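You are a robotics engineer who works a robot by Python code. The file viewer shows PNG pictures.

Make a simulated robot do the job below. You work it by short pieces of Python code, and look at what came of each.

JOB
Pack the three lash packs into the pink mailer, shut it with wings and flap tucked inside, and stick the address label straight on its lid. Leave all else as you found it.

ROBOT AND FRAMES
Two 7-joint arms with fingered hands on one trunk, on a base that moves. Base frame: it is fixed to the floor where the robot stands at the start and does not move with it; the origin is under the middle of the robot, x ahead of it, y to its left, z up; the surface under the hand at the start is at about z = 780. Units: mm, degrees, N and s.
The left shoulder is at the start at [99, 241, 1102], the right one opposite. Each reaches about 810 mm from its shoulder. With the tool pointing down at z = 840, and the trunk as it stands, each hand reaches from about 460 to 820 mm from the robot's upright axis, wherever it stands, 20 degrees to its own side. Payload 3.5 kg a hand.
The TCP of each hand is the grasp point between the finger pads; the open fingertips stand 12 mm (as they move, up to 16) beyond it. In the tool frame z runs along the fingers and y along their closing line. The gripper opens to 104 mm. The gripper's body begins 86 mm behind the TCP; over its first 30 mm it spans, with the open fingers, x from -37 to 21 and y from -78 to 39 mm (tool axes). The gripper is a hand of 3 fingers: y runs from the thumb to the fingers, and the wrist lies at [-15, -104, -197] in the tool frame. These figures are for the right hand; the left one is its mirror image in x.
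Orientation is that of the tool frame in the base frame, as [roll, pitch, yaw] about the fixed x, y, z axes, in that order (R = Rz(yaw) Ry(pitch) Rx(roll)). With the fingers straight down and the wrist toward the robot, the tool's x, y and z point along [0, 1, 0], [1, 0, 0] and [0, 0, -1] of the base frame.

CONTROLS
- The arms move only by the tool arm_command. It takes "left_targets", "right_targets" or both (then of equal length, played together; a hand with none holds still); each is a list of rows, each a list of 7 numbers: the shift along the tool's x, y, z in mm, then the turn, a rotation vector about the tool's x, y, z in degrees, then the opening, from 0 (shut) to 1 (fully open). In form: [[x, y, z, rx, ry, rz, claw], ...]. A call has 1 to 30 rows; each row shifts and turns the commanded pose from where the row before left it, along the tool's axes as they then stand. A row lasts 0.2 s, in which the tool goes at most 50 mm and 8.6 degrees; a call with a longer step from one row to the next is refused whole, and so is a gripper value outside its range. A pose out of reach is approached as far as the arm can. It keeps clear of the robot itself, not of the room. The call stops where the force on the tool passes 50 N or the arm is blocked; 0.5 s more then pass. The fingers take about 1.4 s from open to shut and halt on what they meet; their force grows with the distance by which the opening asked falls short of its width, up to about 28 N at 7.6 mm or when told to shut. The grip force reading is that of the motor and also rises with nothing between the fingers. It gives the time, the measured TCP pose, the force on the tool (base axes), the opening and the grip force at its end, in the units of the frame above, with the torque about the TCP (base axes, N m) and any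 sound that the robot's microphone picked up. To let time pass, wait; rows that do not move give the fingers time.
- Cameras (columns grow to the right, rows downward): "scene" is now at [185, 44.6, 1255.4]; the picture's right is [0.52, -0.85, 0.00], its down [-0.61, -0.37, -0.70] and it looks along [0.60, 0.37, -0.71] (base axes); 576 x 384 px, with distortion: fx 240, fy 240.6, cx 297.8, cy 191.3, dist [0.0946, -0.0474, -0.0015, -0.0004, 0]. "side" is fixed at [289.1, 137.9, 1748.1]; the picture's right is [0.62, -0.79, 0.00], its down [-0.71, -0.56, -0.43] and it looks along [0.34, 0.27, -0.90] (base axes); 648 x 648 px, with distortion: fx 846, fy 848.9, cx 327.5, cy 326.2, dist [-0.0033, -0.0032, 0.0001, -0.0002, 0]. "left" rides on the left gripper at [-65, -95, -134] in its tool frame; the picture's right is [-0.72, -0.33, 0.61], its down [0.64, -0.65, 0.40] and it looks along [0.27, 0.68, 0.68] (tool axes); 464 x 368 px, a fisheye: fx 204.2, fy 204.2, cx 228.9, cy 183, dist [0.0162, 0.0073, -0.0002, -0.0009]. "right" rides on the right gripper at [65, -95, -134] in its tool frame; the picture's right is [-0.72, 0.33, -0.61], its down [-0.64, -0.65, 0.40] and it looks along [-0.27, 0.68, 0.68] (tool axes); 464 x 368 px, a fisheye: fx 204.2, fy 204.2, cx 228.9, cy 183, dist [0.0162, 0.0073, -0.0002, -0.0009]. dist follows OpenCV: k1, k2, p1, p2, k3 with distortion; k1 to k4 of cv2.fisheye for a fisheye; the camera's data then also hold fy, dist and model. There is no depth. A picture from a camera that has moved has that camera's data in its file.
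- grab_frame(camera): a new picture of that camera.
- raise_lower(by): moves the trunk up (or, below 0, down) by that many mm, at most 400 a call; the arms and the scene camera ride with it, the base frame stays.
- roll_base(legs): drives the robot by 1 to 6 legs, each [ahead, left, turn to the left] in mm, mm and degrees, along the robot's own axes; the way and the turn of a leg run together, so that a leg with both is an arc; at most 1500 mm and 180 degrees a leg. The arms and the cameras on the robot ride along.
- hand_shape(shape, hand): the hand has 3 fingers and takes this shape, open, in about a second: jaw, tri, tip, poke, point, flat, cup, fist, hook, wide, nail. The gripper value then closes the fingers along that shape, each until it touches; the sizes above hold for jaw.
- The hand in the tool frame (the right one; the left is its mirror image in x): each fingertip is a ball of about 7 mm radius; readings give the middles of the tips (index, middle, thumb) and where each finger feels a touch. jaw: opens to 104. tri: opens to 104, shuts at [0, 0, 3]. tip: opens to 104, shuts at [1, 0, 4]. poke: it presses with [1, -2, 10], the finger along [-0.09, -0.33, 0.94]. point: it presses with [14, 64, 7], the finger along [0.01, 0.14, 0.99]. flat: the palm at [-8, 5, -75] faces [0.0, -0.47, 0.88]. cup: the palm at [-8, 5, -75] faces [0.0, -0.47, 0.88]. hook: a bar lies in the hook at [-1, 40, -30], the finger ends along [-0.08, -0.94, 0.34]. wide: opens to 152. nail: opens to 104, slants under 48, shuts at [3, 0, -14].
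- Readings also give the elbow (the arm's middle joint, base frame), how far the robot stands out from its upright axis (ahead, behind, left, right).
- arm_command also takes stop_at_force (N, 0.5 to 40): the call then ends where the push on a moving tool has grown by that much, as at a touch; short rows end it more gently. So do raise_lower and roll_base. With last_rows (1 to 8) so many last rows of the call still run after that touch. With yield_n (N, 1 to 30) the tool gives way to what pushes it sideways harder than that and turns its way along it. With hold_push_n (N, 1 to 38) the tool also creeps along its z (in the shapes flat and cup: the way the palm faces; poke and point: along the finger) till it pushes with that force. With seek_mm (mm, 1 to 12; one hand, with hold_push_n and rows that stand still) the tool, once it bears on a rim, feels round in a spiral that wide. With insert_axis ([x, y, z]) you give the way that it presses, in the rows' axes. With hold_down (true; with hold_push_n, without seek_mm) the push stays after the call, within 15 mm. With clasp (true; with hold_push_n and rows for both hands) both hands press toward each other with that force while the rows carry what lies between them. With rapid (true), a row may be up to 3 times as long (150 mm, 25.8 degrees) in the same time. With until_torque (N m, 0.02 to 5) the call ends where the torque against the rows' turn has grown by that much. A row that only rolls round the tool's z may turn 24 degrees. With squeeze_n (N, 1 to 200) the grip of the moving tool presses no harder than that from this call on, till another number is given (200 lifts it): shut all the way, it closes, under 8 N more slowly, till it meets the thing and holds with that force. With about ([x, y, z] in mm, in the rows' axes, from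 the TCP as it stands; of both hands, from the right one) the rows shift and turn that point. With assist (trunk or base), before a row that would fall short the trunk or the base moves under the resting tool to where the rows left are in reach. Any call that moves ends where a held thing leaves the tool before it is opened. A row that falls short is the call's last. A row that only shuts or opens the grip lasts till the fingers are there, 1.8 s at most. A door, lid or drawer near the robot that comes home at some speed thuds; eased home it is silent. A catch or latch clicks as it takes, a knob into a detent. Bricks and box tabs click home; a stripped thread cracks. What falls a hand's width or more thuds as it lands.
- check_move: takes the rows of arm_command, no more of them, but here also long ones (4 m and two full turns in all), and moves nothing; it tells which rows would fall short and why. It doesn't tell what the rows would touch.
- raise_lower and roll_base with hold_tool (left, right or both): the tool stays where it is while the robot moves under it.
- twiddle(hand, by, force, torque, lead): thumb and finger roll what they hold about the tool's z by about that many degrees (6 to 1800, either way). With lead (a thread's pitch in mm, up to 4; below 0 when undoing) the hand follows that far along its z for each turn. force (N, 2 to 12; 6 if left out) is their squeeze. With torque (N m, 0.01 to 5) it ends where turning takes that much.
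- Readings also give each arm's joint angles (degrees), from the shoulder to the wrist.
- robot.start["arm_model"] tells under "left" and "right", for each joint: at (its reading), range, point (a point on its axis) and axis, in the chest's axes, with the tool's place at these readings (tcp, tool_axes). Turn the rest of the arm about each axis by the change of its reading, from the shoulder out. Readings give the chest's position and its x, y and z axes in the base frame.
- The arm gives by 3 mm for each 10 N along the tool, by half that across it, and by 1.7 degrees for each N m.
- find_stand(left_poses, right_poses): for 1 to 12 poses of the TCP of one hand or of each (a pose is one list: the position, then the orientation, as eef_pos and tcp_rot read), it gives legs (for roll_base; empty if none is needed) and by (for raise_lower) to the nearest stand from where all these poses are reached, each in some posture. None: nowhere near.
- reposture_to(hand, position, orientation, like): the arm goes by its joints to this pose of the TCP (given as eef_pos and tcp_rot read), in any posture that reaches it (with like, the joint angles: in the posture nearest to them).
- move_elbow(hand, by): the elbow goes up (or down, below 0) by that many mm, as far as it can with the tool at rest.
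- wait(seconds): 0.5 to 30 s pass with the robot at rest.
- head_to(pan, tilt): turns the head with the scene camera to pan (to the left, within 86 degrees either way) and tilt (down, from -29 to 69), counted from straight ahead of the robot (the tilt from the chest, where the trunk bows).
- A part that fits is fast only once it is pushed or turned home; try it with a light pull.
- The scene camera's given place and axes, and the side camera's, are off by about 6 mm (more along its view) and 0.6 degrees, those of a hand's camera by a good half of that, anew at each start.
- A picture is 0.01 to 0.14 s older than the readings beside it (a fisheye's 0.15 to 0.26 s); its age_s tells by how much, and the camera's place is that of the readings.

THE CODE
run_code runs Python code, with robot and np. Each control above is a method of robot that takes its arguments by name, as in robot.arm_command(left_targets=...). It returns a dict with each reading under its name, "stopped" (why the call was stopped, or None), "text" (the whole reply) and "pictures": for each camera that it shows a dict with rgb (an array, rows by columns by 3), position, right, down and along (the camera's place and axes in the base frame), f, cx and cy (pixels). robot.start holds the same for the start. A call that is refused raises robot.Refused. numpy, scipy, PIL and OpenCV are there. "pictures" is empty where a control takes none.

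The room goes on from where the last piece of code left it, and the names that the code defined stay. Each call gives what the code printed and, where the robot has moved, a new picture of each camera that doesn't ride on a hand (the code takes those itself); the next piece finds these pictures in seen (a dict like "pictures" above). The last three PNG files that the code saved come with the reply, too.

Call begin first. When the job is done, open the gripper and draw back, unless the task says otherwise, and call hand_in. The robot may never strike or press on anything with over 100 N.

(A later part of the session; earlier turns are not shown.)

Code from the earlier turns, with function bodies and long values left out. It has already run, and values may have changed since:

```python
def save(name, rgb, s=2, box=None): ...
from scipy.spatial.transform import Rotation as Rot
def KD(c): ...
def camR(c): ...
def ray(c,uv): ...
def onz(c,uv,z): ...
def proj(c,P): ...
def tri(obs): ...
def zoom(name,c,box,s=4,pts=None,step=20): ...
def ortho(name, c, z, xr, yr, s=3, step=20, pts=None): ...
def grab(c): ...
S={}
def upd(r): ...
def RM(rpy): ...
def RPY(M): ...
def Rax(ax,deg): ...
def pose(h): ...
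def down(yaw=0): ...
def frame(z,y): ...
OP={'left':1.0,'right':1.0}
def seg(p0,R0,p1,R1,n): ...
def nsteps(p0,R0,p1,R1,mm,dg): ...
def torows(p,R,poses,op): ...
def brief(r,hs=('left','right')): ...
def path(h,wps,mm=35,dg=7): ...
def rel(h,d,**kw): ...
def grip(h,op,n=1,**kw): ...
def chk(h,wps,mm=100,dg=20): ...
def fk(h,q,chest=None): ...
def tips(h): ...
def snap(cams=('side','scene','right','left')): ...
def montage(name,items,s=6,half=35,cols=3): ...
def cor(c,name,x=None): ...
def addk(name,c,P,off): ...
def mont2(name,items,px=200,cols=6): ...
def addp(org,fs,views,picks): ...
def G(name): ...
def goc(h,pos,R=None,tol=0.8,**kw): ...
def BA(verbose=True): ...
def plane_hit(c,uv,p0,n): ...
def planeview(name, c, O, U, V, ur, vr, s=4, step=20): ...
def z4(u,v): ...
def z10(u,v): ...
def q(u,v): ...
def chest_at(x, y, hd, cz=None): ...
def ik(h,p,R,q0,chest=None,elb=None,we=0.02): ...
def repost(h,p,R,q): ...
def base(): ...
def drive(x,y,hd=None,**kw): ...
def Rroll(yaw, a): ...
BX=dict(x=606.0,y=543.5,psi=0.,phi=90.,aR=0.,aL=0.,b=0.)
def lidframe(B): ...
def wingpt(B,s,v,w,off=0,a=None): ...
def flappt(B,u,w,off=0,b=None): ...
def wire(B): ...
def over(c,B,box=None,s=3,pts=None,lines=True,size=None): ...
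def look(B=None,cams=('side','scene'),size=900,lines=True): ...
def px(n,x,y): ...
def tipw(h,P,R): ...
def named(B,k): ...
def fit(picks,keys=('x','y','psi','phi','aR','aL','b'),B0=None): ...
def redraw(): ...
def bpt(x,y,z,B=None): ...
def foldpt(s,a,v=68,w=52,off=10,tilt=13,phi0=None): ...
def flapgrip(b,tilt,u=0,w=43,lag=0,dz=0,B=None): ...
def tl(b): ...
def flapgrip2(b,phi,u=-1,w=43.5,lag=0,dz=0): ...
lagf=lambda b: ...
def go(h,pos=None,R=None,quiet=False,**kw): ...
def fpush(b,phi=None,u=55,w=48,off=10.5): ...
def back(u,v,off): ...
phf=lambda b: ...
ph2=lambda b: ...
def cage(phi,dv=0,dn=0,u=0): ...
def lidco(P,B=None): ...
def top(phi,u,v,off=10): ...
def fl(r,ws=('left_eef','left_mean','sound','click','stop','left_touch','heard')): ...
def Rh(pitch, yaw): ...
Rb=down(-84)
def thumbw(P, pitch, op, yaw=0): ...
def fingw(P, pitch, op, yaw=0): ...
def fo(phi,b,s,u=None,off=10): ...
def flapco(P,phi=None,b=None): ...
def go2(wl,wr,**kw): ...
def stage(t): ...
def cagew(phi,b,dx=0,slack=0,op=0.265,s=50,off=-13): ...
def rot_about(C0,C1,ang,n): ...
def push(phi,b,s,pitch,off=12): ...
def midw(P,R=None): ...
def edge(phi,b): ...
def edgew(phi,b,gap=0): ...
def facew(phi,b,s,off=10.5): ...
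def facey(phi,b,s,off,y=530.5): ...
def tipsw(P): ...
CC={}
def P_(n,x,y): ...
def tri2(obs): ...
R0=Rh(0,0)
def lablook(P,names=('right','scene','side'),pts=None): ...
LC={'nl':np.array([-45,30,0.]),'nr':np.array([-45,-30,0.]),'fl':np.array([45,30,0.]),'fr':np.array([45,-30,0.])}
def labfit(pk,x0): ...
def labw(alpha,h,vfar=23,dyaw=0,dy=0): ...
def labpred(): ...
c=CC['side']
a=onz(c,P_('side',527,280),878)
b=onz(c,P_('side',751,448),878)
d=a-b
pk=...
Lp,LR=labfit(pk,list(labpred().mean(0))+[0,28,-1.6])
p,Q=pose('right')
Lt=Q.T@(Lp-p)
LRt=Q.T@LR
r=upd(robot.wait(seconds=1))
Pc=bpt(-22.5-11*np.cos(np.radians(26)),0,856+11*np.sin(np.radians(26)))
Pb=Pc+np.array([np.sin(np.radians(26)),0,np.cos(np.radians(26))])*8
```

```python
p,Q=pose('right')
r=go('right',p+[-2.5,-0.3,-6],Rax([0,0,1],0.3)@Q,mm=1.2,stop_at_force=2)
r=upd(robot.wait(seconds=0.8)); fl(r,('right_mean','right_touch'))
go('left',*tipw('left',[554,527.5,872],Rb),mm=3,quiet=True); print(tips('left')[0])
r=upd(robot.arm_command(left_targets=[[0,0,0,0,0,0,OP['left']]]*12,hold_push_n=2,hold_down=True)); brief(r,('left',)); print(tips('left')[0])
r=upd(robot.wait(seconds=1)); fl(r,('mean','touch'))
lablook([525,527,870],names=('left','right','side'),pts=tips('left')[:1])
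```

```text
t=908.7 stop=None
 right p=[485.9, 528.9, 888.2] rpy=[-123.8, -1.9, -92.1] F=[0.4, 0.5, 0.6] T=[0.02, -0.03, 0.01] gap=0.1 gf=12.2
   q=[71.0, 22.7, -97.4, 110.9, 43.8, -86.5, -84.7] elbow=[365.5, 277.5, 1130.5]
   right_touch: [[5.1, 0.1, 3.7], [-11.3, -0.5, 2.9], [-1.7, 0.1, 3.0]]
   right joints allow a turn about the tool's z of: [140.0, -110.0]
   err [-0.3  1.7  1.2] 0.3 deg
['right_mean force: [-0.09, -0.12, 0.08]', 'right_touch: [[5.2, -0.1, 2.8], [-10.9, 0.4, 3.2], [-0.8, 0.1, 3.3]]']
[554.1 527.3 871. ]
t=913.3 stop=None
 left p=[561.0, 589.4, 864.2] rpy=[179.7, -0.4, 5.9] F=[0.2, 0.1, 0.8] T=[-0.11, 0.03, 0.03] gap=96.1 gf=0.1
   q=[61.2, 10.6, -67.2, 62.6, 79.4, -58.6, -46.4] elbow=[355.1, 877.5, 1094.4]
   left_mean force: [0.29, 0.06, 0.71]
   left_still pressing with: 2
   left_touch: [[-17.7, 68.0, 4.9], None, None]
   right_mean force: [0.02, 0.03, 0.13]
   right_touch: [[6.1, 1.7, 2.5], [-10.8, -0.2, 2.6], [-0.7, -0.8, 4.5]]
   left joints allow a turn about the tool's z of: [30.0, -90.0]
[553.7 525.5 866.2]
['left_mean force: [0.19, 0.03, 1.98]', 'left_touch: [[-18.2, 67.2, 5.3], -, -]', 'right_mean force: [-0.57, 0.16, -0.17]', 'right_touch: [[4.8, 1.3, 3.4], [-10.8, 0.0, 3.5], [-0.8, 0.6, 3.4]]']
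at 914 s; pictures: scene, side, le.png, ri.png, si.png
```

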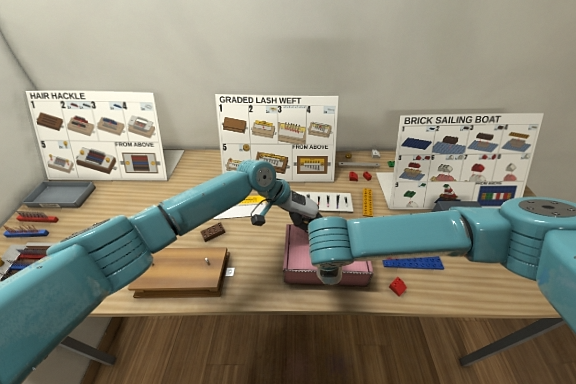

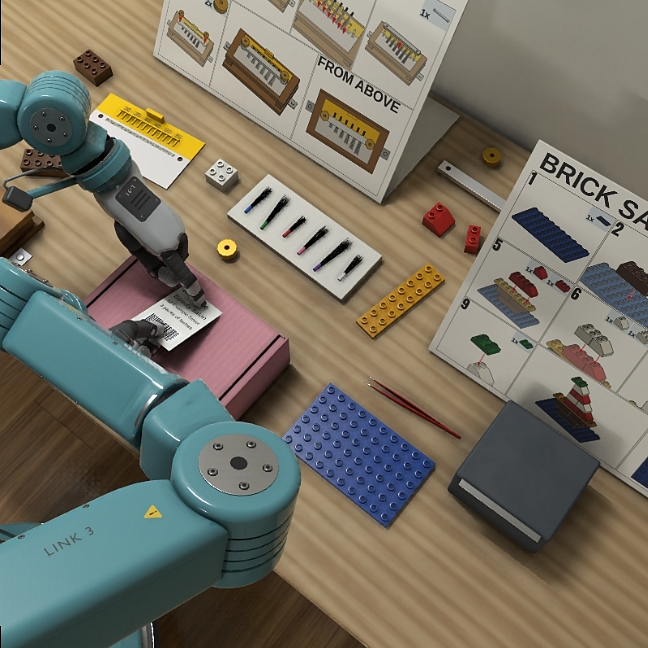

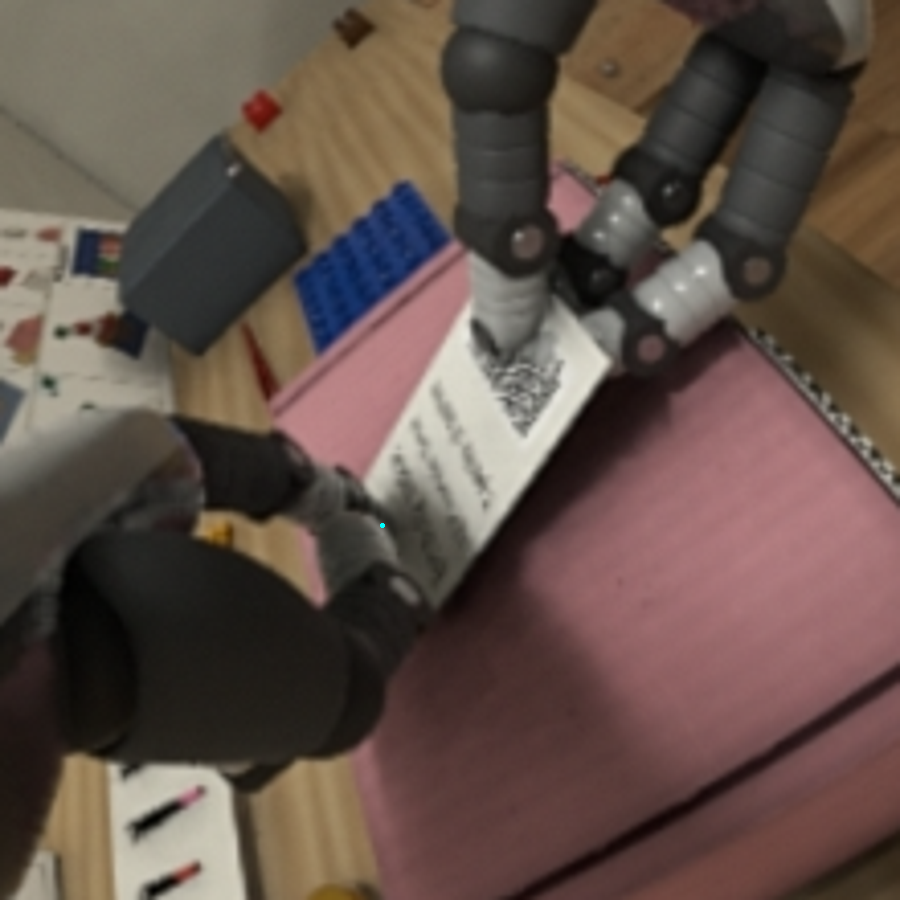

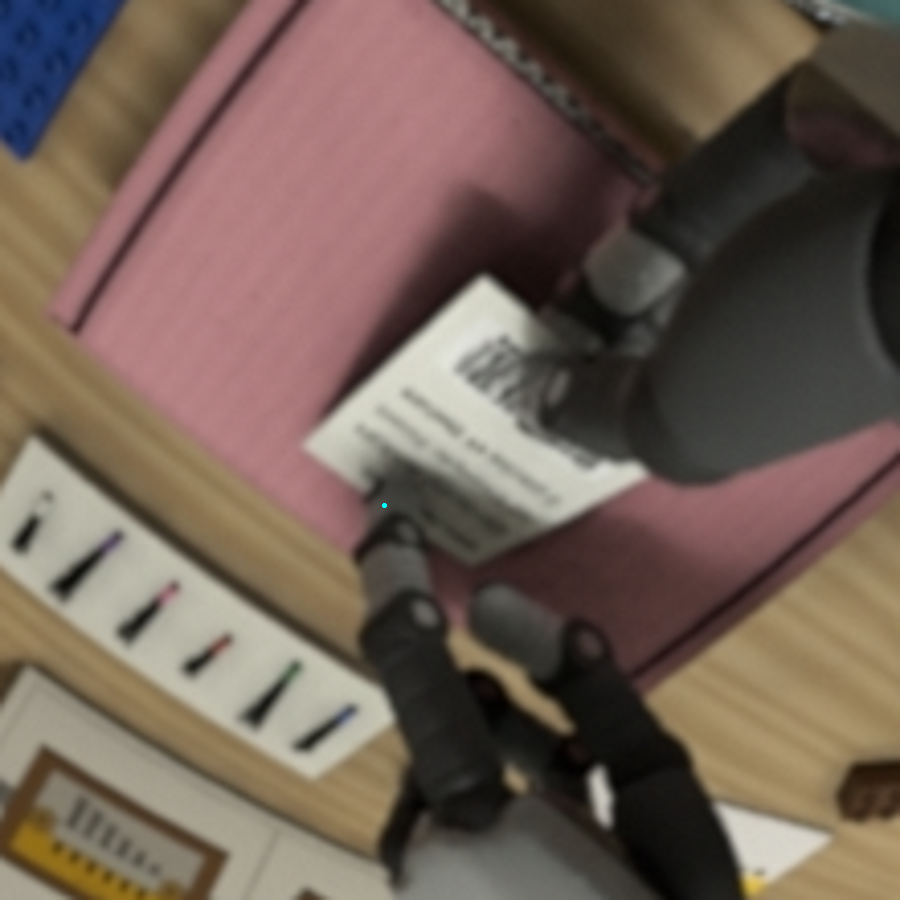

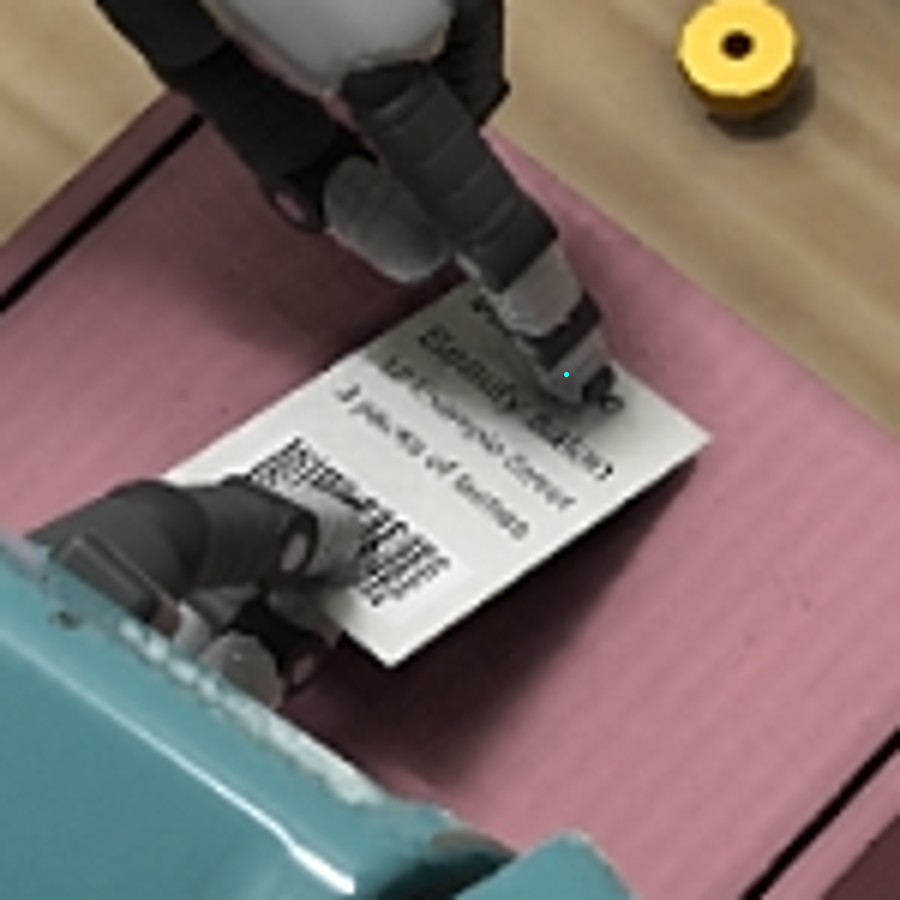

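```python
r=upd(robot.arm_command(right_targets=[[0,0,0,0,0,0,o] for o in (0.03,0.06,0.08,0.08)])); OP['right']=0.08
fl(r,('mean','touch','still'))
p,Q=pose('right')
r=go('right',p+Rax([0,0,1],-1.5)@np.array([-26,0,1.]),Q,mm=2)
r=upd(robot.wait(seconds=2.5)); fl(r,('mean','touch','still','ound','click')); print(tips('left')[0])
lablook([525,527,860],names=('left','right','side'),pts=tips('left')[:1])
```

```text
['left_mean force: [0.28, -0.31, 2.21]', 'left_still pressing with: 2', 'left_touch: [[-17.4, 65.6, 5.2], -, -]', 'right_mean force: [-0.13, 0.12, -0.21]']
t=919.6 stop=None
 right p=[461.4, 528.5, 888.0] rpy=[-123.8, -1.9, -92.1] F=[-0.1, -0.8, -0.1] T=[-0.01, 0.0, 0.02] gap=9.2 gf=0.2
   q=[69.8, 22.7, -98.4, 115.4, 42.2, -89.2, -80.8] elbow=[358.7, 277.4, 1126.3]
   left_still pressing with: 2
   left_touch: [[-14.5, 63.1, 6.5], None, None]
   right joints allow a turn about the tool's z of: [140.0, -110.0]
   err [ 1.7 -1.2 -1.1] 0.0 deg
['left_mean force: [-0.36, 0.16, 1.43]', 'left_still pressing with: 2', 'left_touch: [[-14.0, 63.3, 4.0], -, -]', 'right_mean force: [-0.09, 0.18, 0.04]']
[556.3 525.  859.9]
at 922 s; pictures: scene, side, le.png, ri.png, si.png
```

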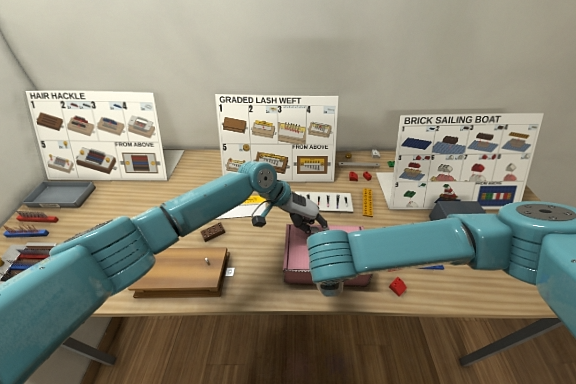

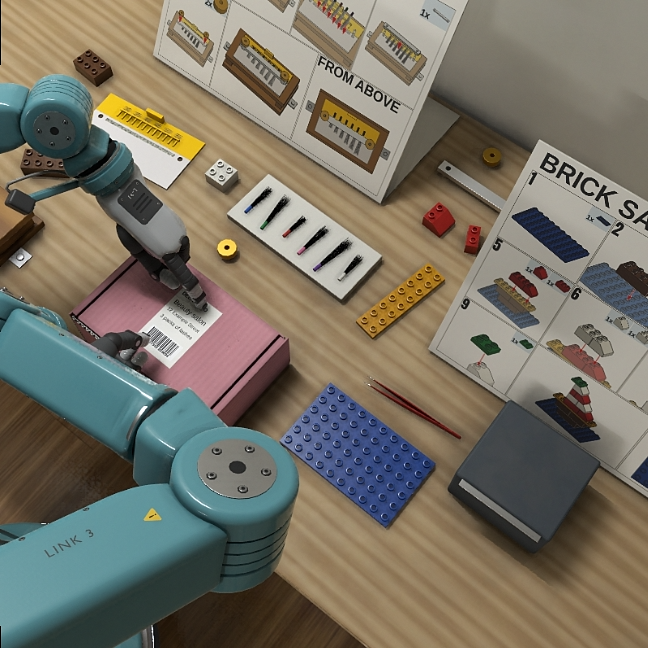

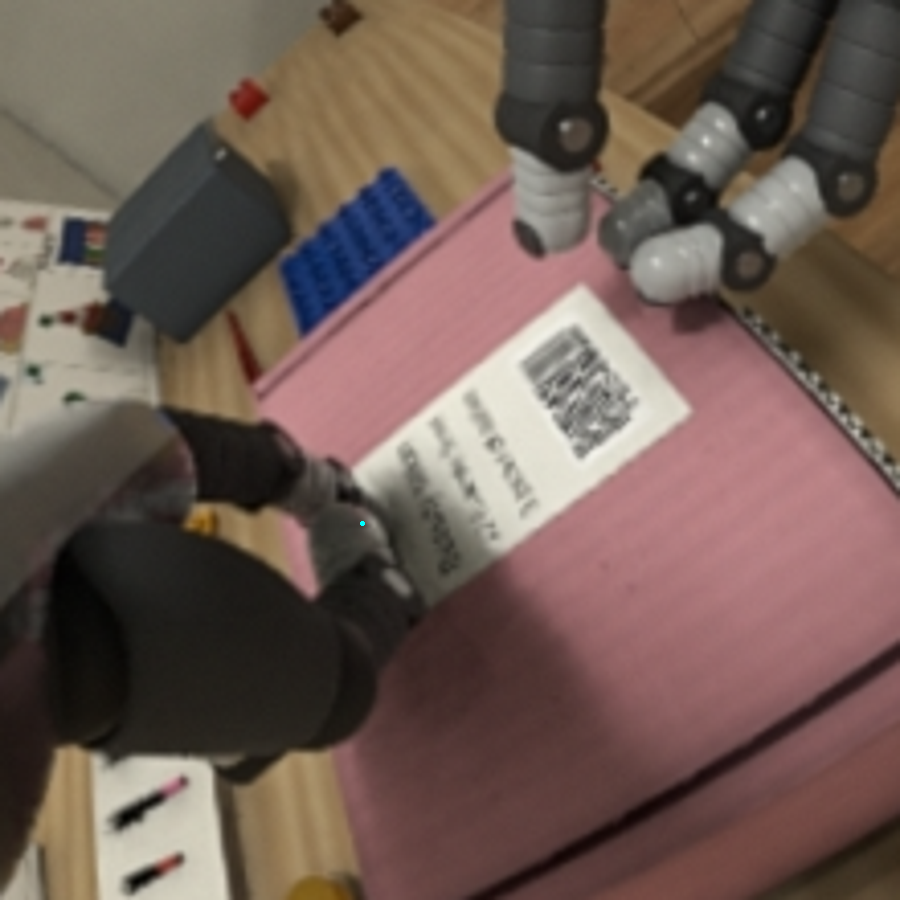

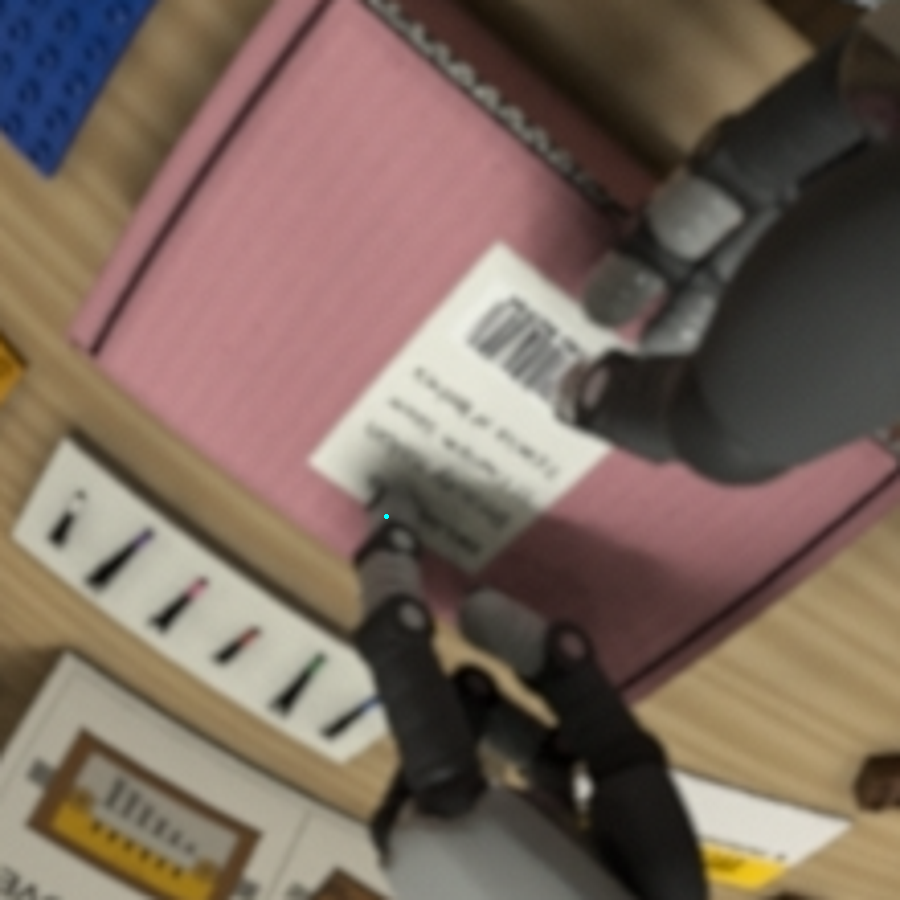

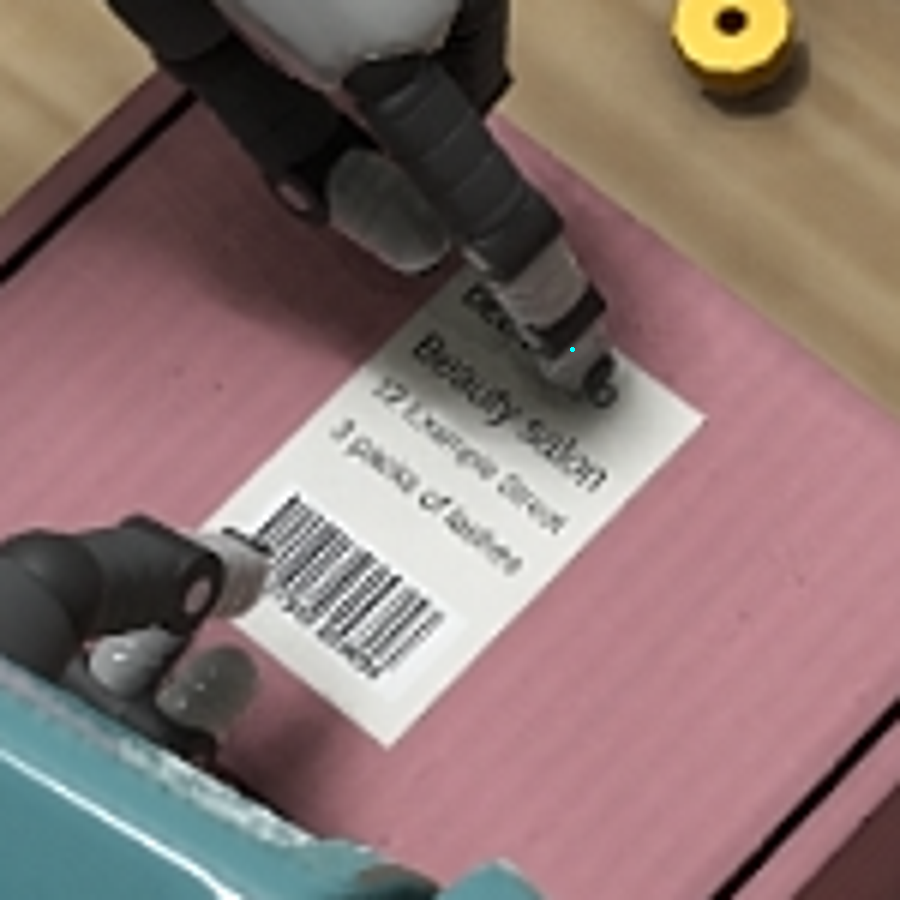

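```python
p,Q=pose('right')
go('right',wps=[(p+[-15,0,25],Q),(np.array([440,380,960.]),Rh(50,-20)),(np.array([450,290,990.]),Rh(72,-80))],op=0.3,mm=20,quiet=True)
rel('left',[0,0,12],mm=3,quiet=True)
go('left',*tipw('left',[540,640,940],Rb),mm=15,quiet=True)
c=G('side'); ortho('a.png',c,855,(430,610),(400,655),4,20)
look(dict(BX,phi=-1.5),cams=('side','left'),lines=False)
```

```text
at 930 s; pictures: scene, side, a.png, v0.png, v1.png
```

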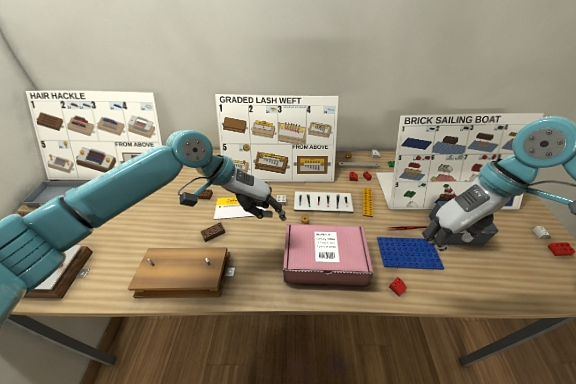

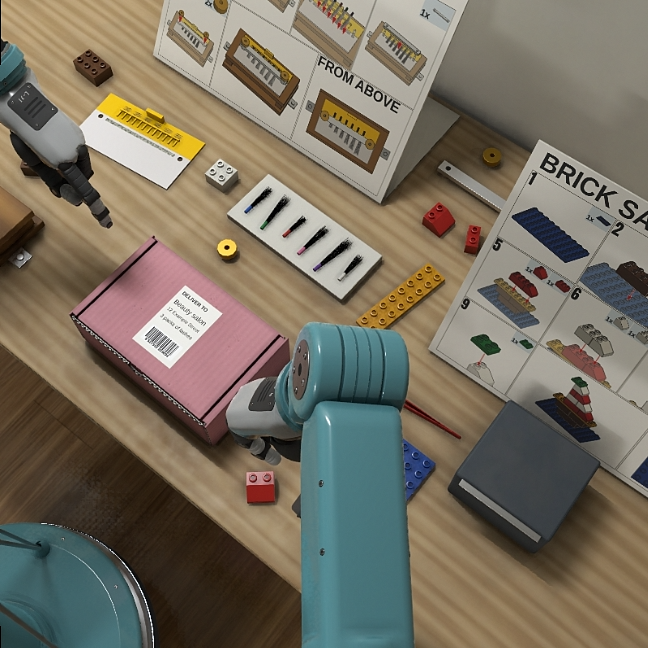

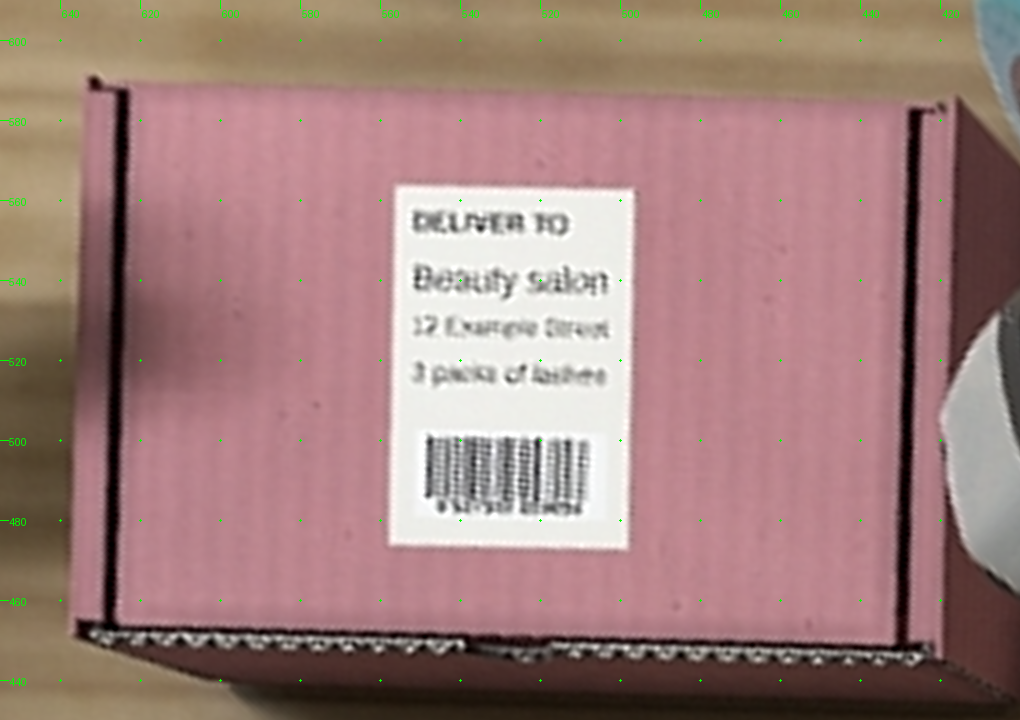

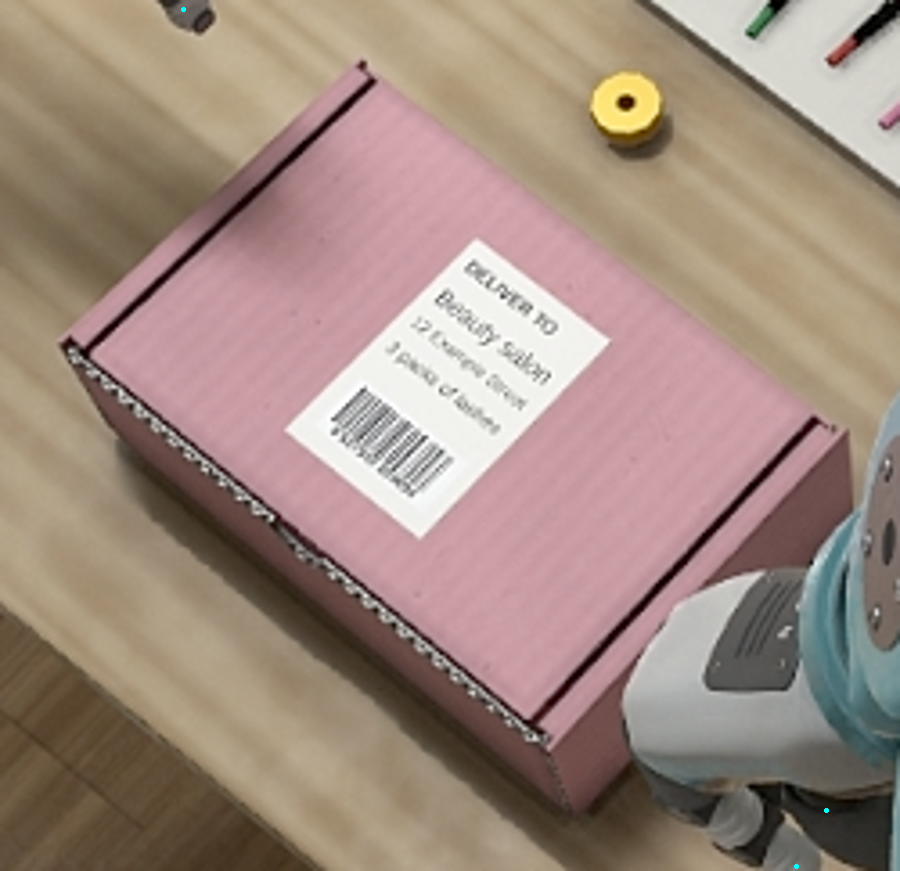

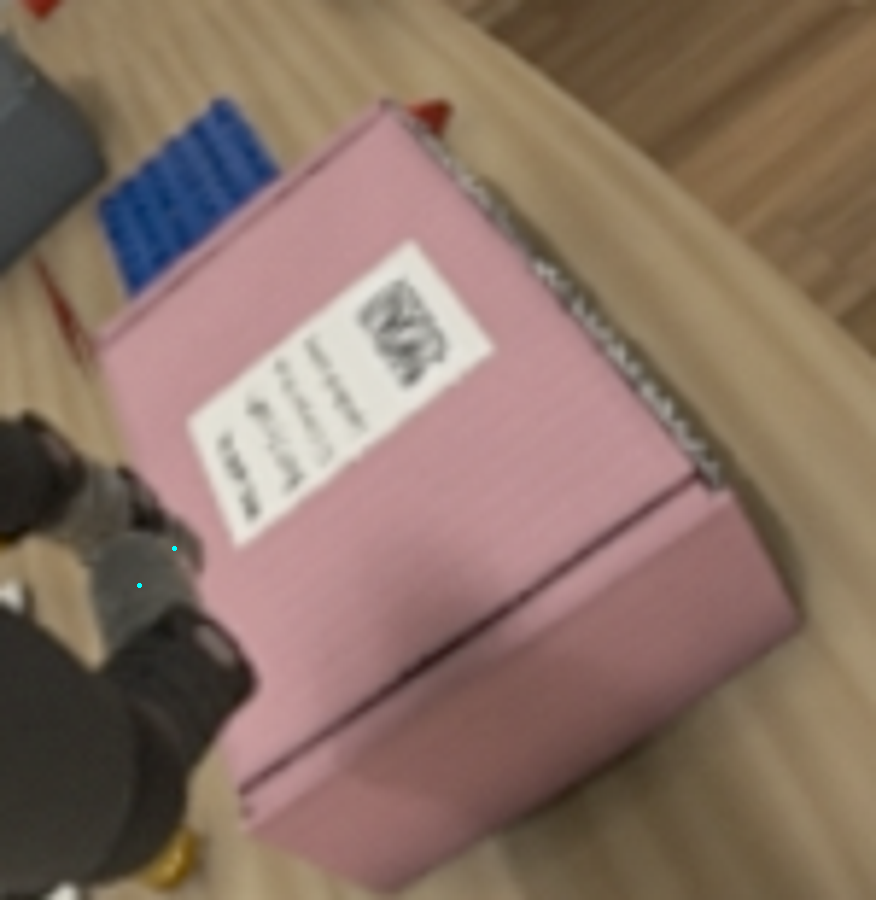

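```python
def press(x,y,F=8,ztop=872):
    go('left',*tipw('left',[x,y,ztop],Rb),mm=15,quiet=True)
    import io,contextlib
    with contextlib.redirect_stdout(io.StringIO()):
        r=go('left',*tipw('left',[x,y,848],Rb),mm=2,stop_at_force=4,quiet=True)
    r=upd(robot.arm_command(left_targets=[[0,0,0,0,0,0,OP['left']]]*12,hold_push_n=F))
    print((x,y),tips('left')[0],S.get('left_mean force'),[l for l in r['text'].split('\n') if 'ound' in l or 'click' in l or 'stop' in l])
    go('left',*tipw('left',[x,tips('left')[0][1],ztop],Rb),mm=4,quiet=True)
go('left',*tipw('left',[517,528,900],Rb),mm=20,quiet=True)
press(517,528)
go('left',*tipw('left',[530,640,930],Rb),mm=20,quiet=True)
c=G('side'); ortho('a.png',c,852,(430,610),(400,655),4,20)
look(dict(BX,phi=-1.5),cams=('side','left'),lines=False)
```

```text
(517, 528) [518.6 526.3 856.7] [-0.06, 2.19, 6.5] []
at 941 s; pictures: scene, side, a.png, v0.png, v1.png
```

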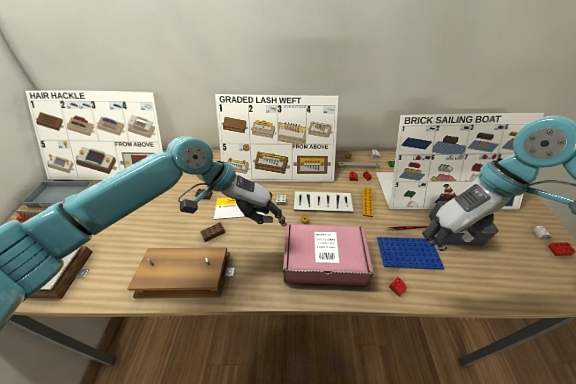

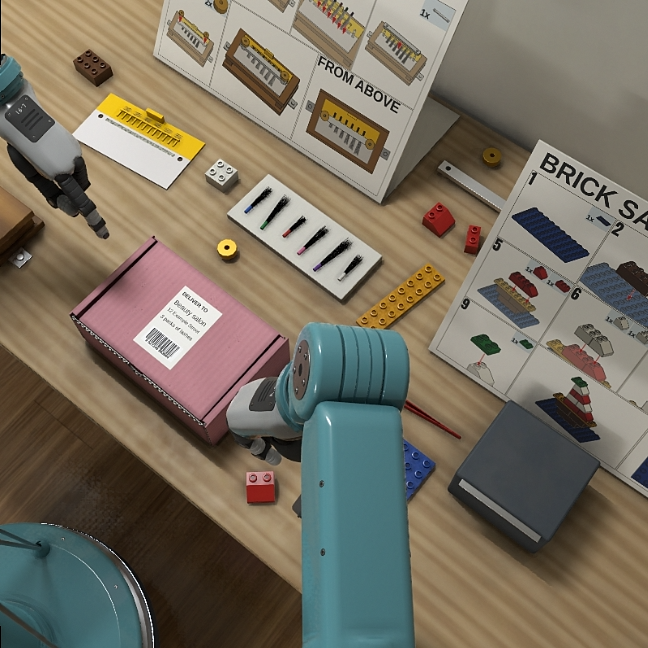

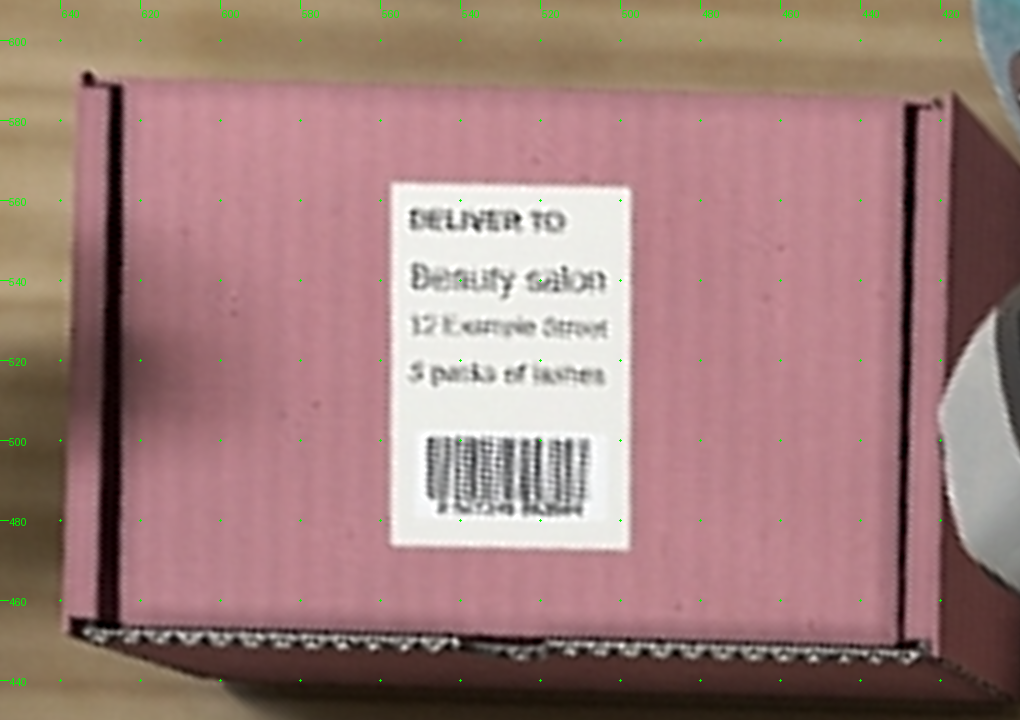

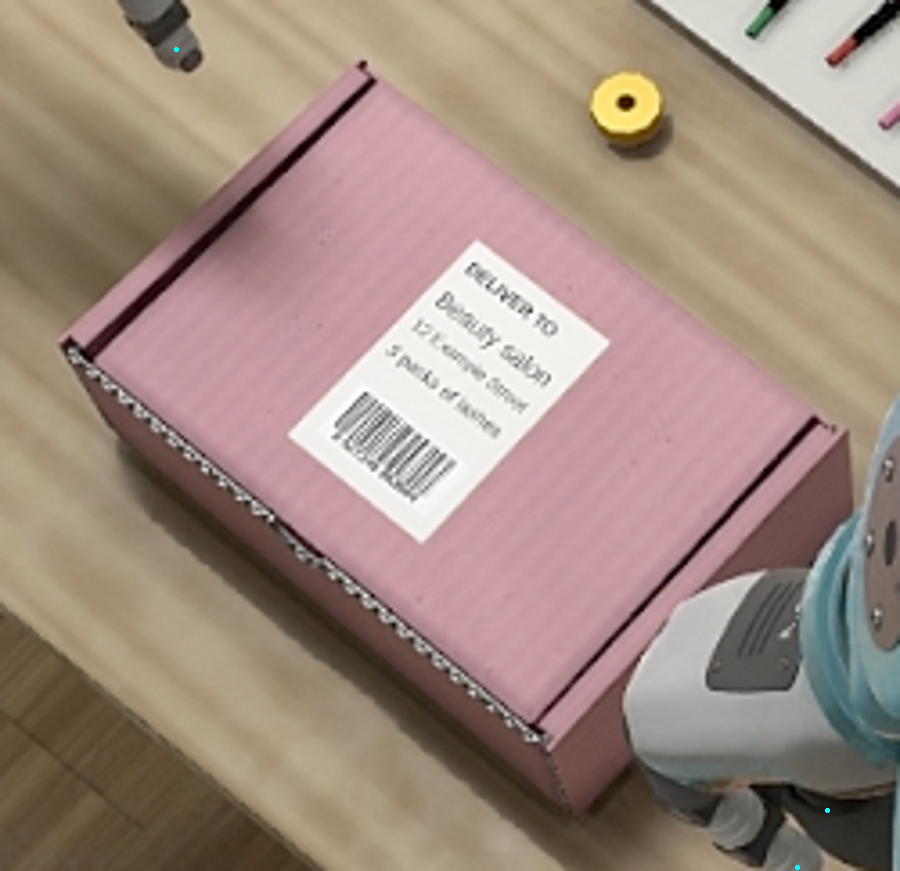

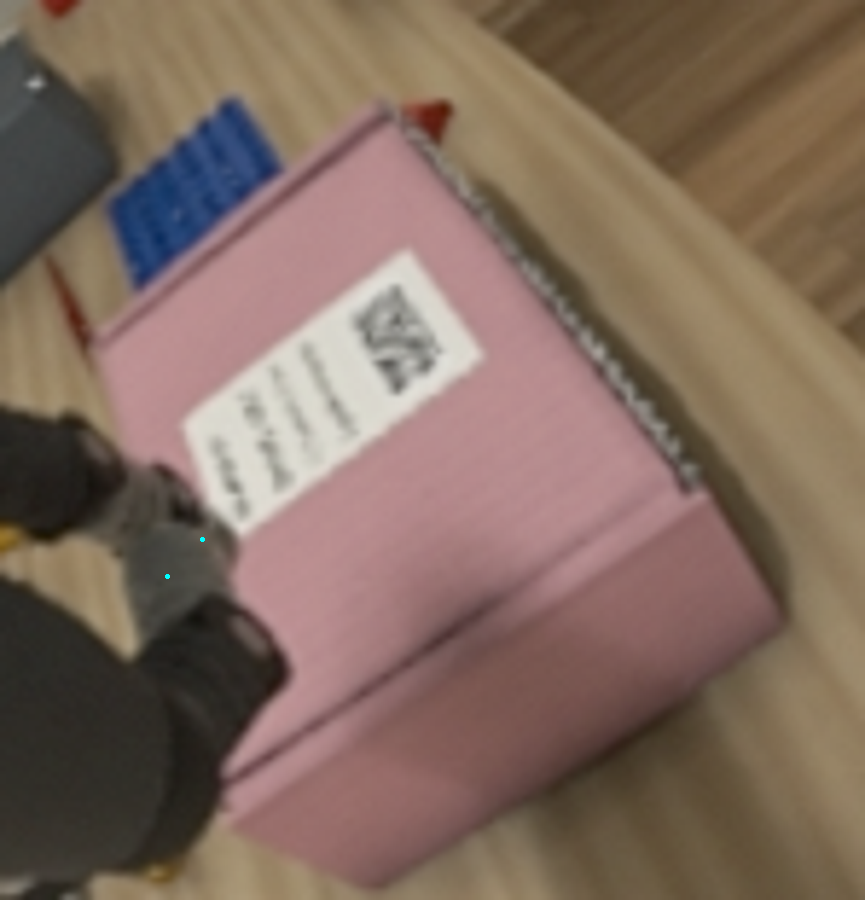

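```python
go('left',*tipw('left',[545,548,895],Rb),mm=20,quiet=True)
for x,y in ((549,547),(549,528),(549,511),(518,511),(486,511),(486,529),(486,548),(518,548)):
    press(x,y,F=9,ztop=868)
press(517,529,F=12,ztop=868)
go('left',wps=[tipw('left',[520,540,900],Rb),tipw('left',[530,640,930],Rb)],mm=20,quiet=True)
c=G('side'); ortho('a.png',c,852,(430,610),(400,655),4,20)
look(dict(BX,phi=-4),cams=('side','left'),lines=False)
```

```text
(549, 547) [554.9 544.6 858.3] [-1.04, 2.63, 7.4] []
(549, 528) [550.  526.3 857.6] [-1.0, 2.86, 7.45] []
(549, 511) [548.6 511.8 858.5] [-0.46, 2.3, 7.42] []
!!! short/stop None
t=962.3 stop=None
 left p=[556.4, 574.6, 861.2] rpy=[-179.2, -0.1, 5.9] F=[0.0, -0.6, 0.1] T=[-0.03, 0.01, -0.04] gap=0.0 gf=0.0
   q=[60.2, 7.9, -65.7, 62.0, 75.4, -60.1, -44.2] elbow=[355.0, 862.0, 1086.8]
   left_touch: [[-14.0, 61.7, 5.7], None, None]
   left joints allow a turn about the tool's z of: [30.0, -130.0]
(518, 511) [519.4 508.7 858.3] [-0.87, 2.76, 7.31] []
!!! short/stop None
t=969.4 stop=None
 left p=[524.5, 572.9, 861.0] rpy=[-178.5, -0.2, 6.3] F=[0.2, 0.5, 0.4] T=[0.0, -0.01, 0.03] gap=0.0 gf=0.0
   q=[57.6, 11.6, -67.1, 73.3, 70.4, -60.5, -35.4] elbow=[342.2, 884.0, 1076.1]
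   left joints allow a turn about the tool's z of: [50.0, -130.0]
(486, 511) [487.3 507.  855.9] [-0.69, 2.95, 7.49] []
(486, 529) [486.5 528.4 856.8] [-0.94, 2.57, 7.34] []
(486, 548) [486.5 545.  856.8] [-0.52, 2.2, 7.4] []
(518, 548) [520.4 546.6 857. ] [-0.54, 2.57, 7.62] []
(517, 529) [516.1 528.2 856.1] [0.24, 2.39, 9.99] []
at 1007 s; pictures: scene, side, a.png, v0.png, v1.png
```

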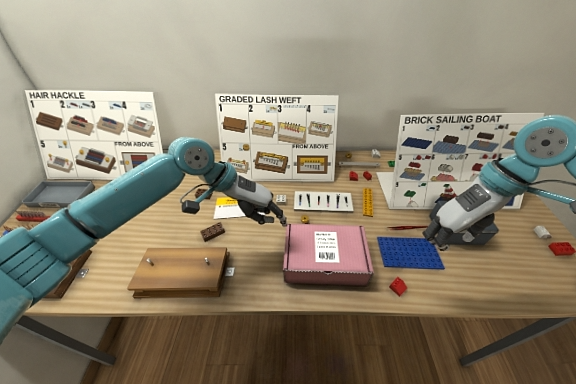

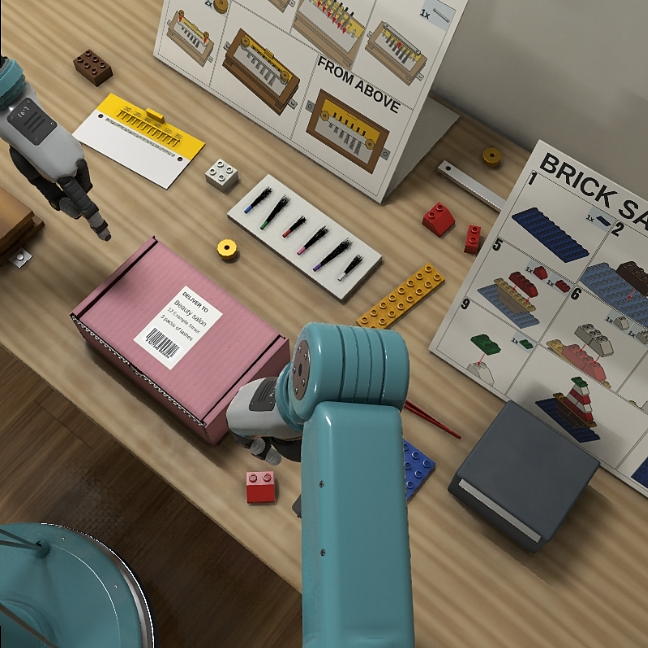

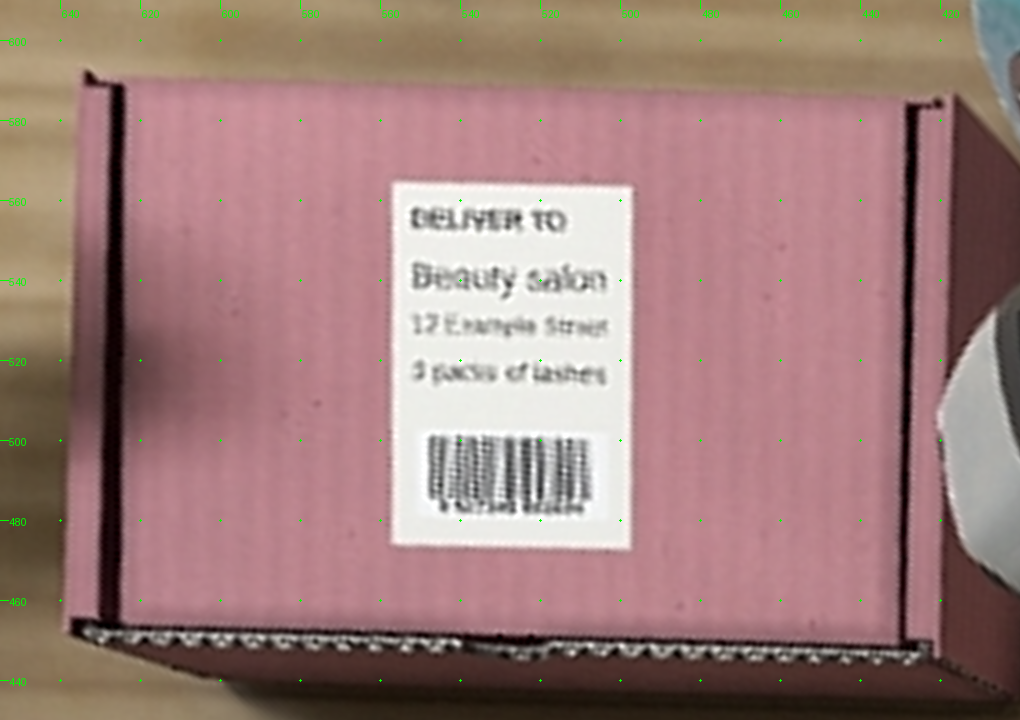

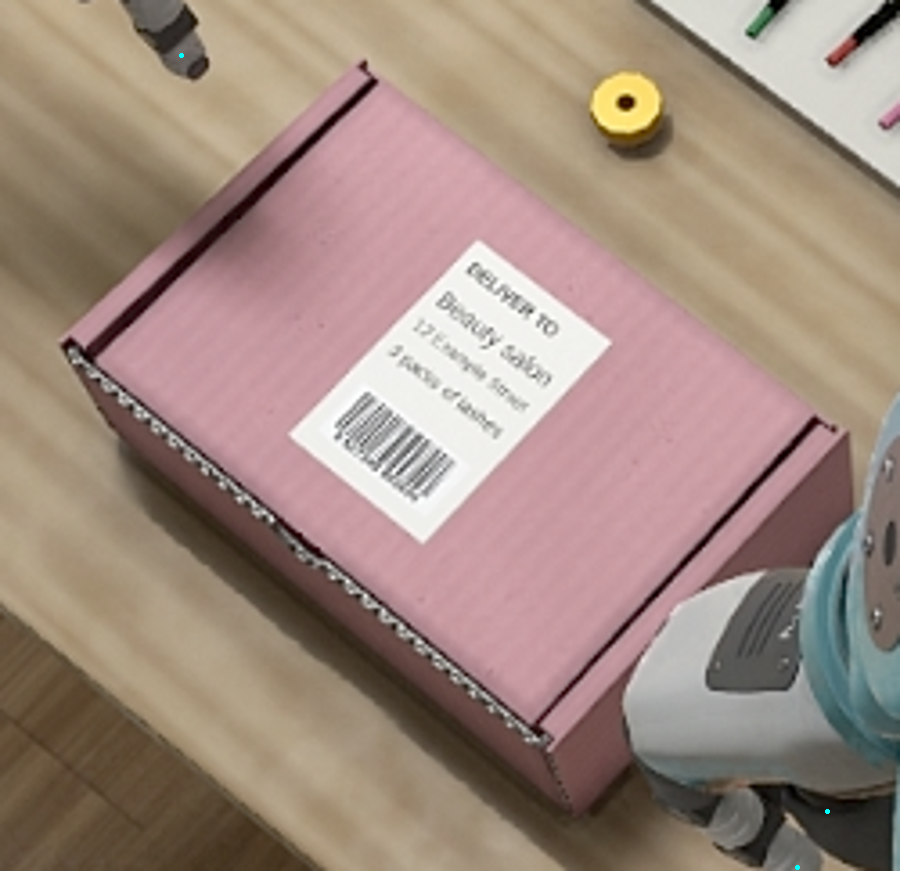

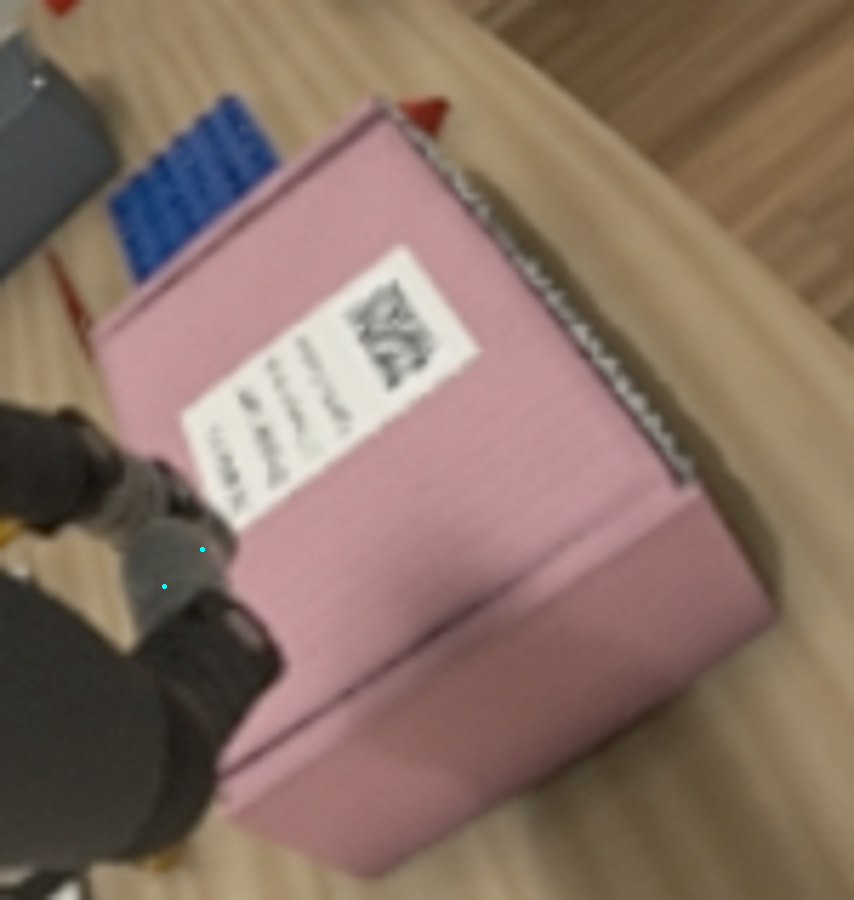

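```python
r = robot.wait(seconds=0.5)
print(r['text'])
```

```text
time: 1007.2
left_eef_pos: [539.6, 700.1, 929.5]
left_tcp_rot: [-179.7, -0.2, 6.1]
left_wrist_force: [0.0, 0.5, -0.3]
left_mean force: [0.27, 0.49, -0.25]
left_wrist_torque: [0.03, 0.01, 0.02]
left_finger_gap: 0.1
left_grip_force: 0.0
left_shape: point
left_fingertips: [[-14.5, 62.0, 0.0], [10.0, -6.9, -56.7], [-16.6, 30.4, -26.8]]
left_joint angles: [58.1, 30.2, -56.2, 86.8, 81.2, -71.0, -42.1]
left_elbow: [322.2, 977.2, 1099.0]
right_eef_pos: [448.3, 289.8, 990.3]
right_tcp_rot: [-162.2, -0.2, -170.2]
right_wrist_force: [0.8, -0.3, 0.2]
right_mean force: [-0.47, -0.04, 0.55]
right_wrist_torque: [0.01, -0.07, 0.01]
right_finger_gap: 32.5
right_grip_force: 0.1
right_shape: jaw
right_fingertips: [[5.7, 22.4, 3.9], [-11.2, 23.1, 3.9], [0.0, -24.1, 3.5]]
right_joint angles: [72.2, 67.1, -69.1, 108.0, 98.3, -82.9, -61.1]
right_elbow: [236.9, 99.0, 1204.6]
trunk travel left (down, up): [-347.0, 407.0]
robot x, y, heading: [44.1, 607.6, 0.3]
stands out: [550.0, 240.0, 449.0, 578.0]
chest position: [80.2, 608.0, 1252.8]
chest axes: [[0.9956, 0.0053, -0.0931], [-0.0053, 1.0, 0.0], [0.0931, 0.0005, 0.9957]]
head pan, tilt: [0.1, 44.9]
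at 1007 s; pictures: scene, side
```

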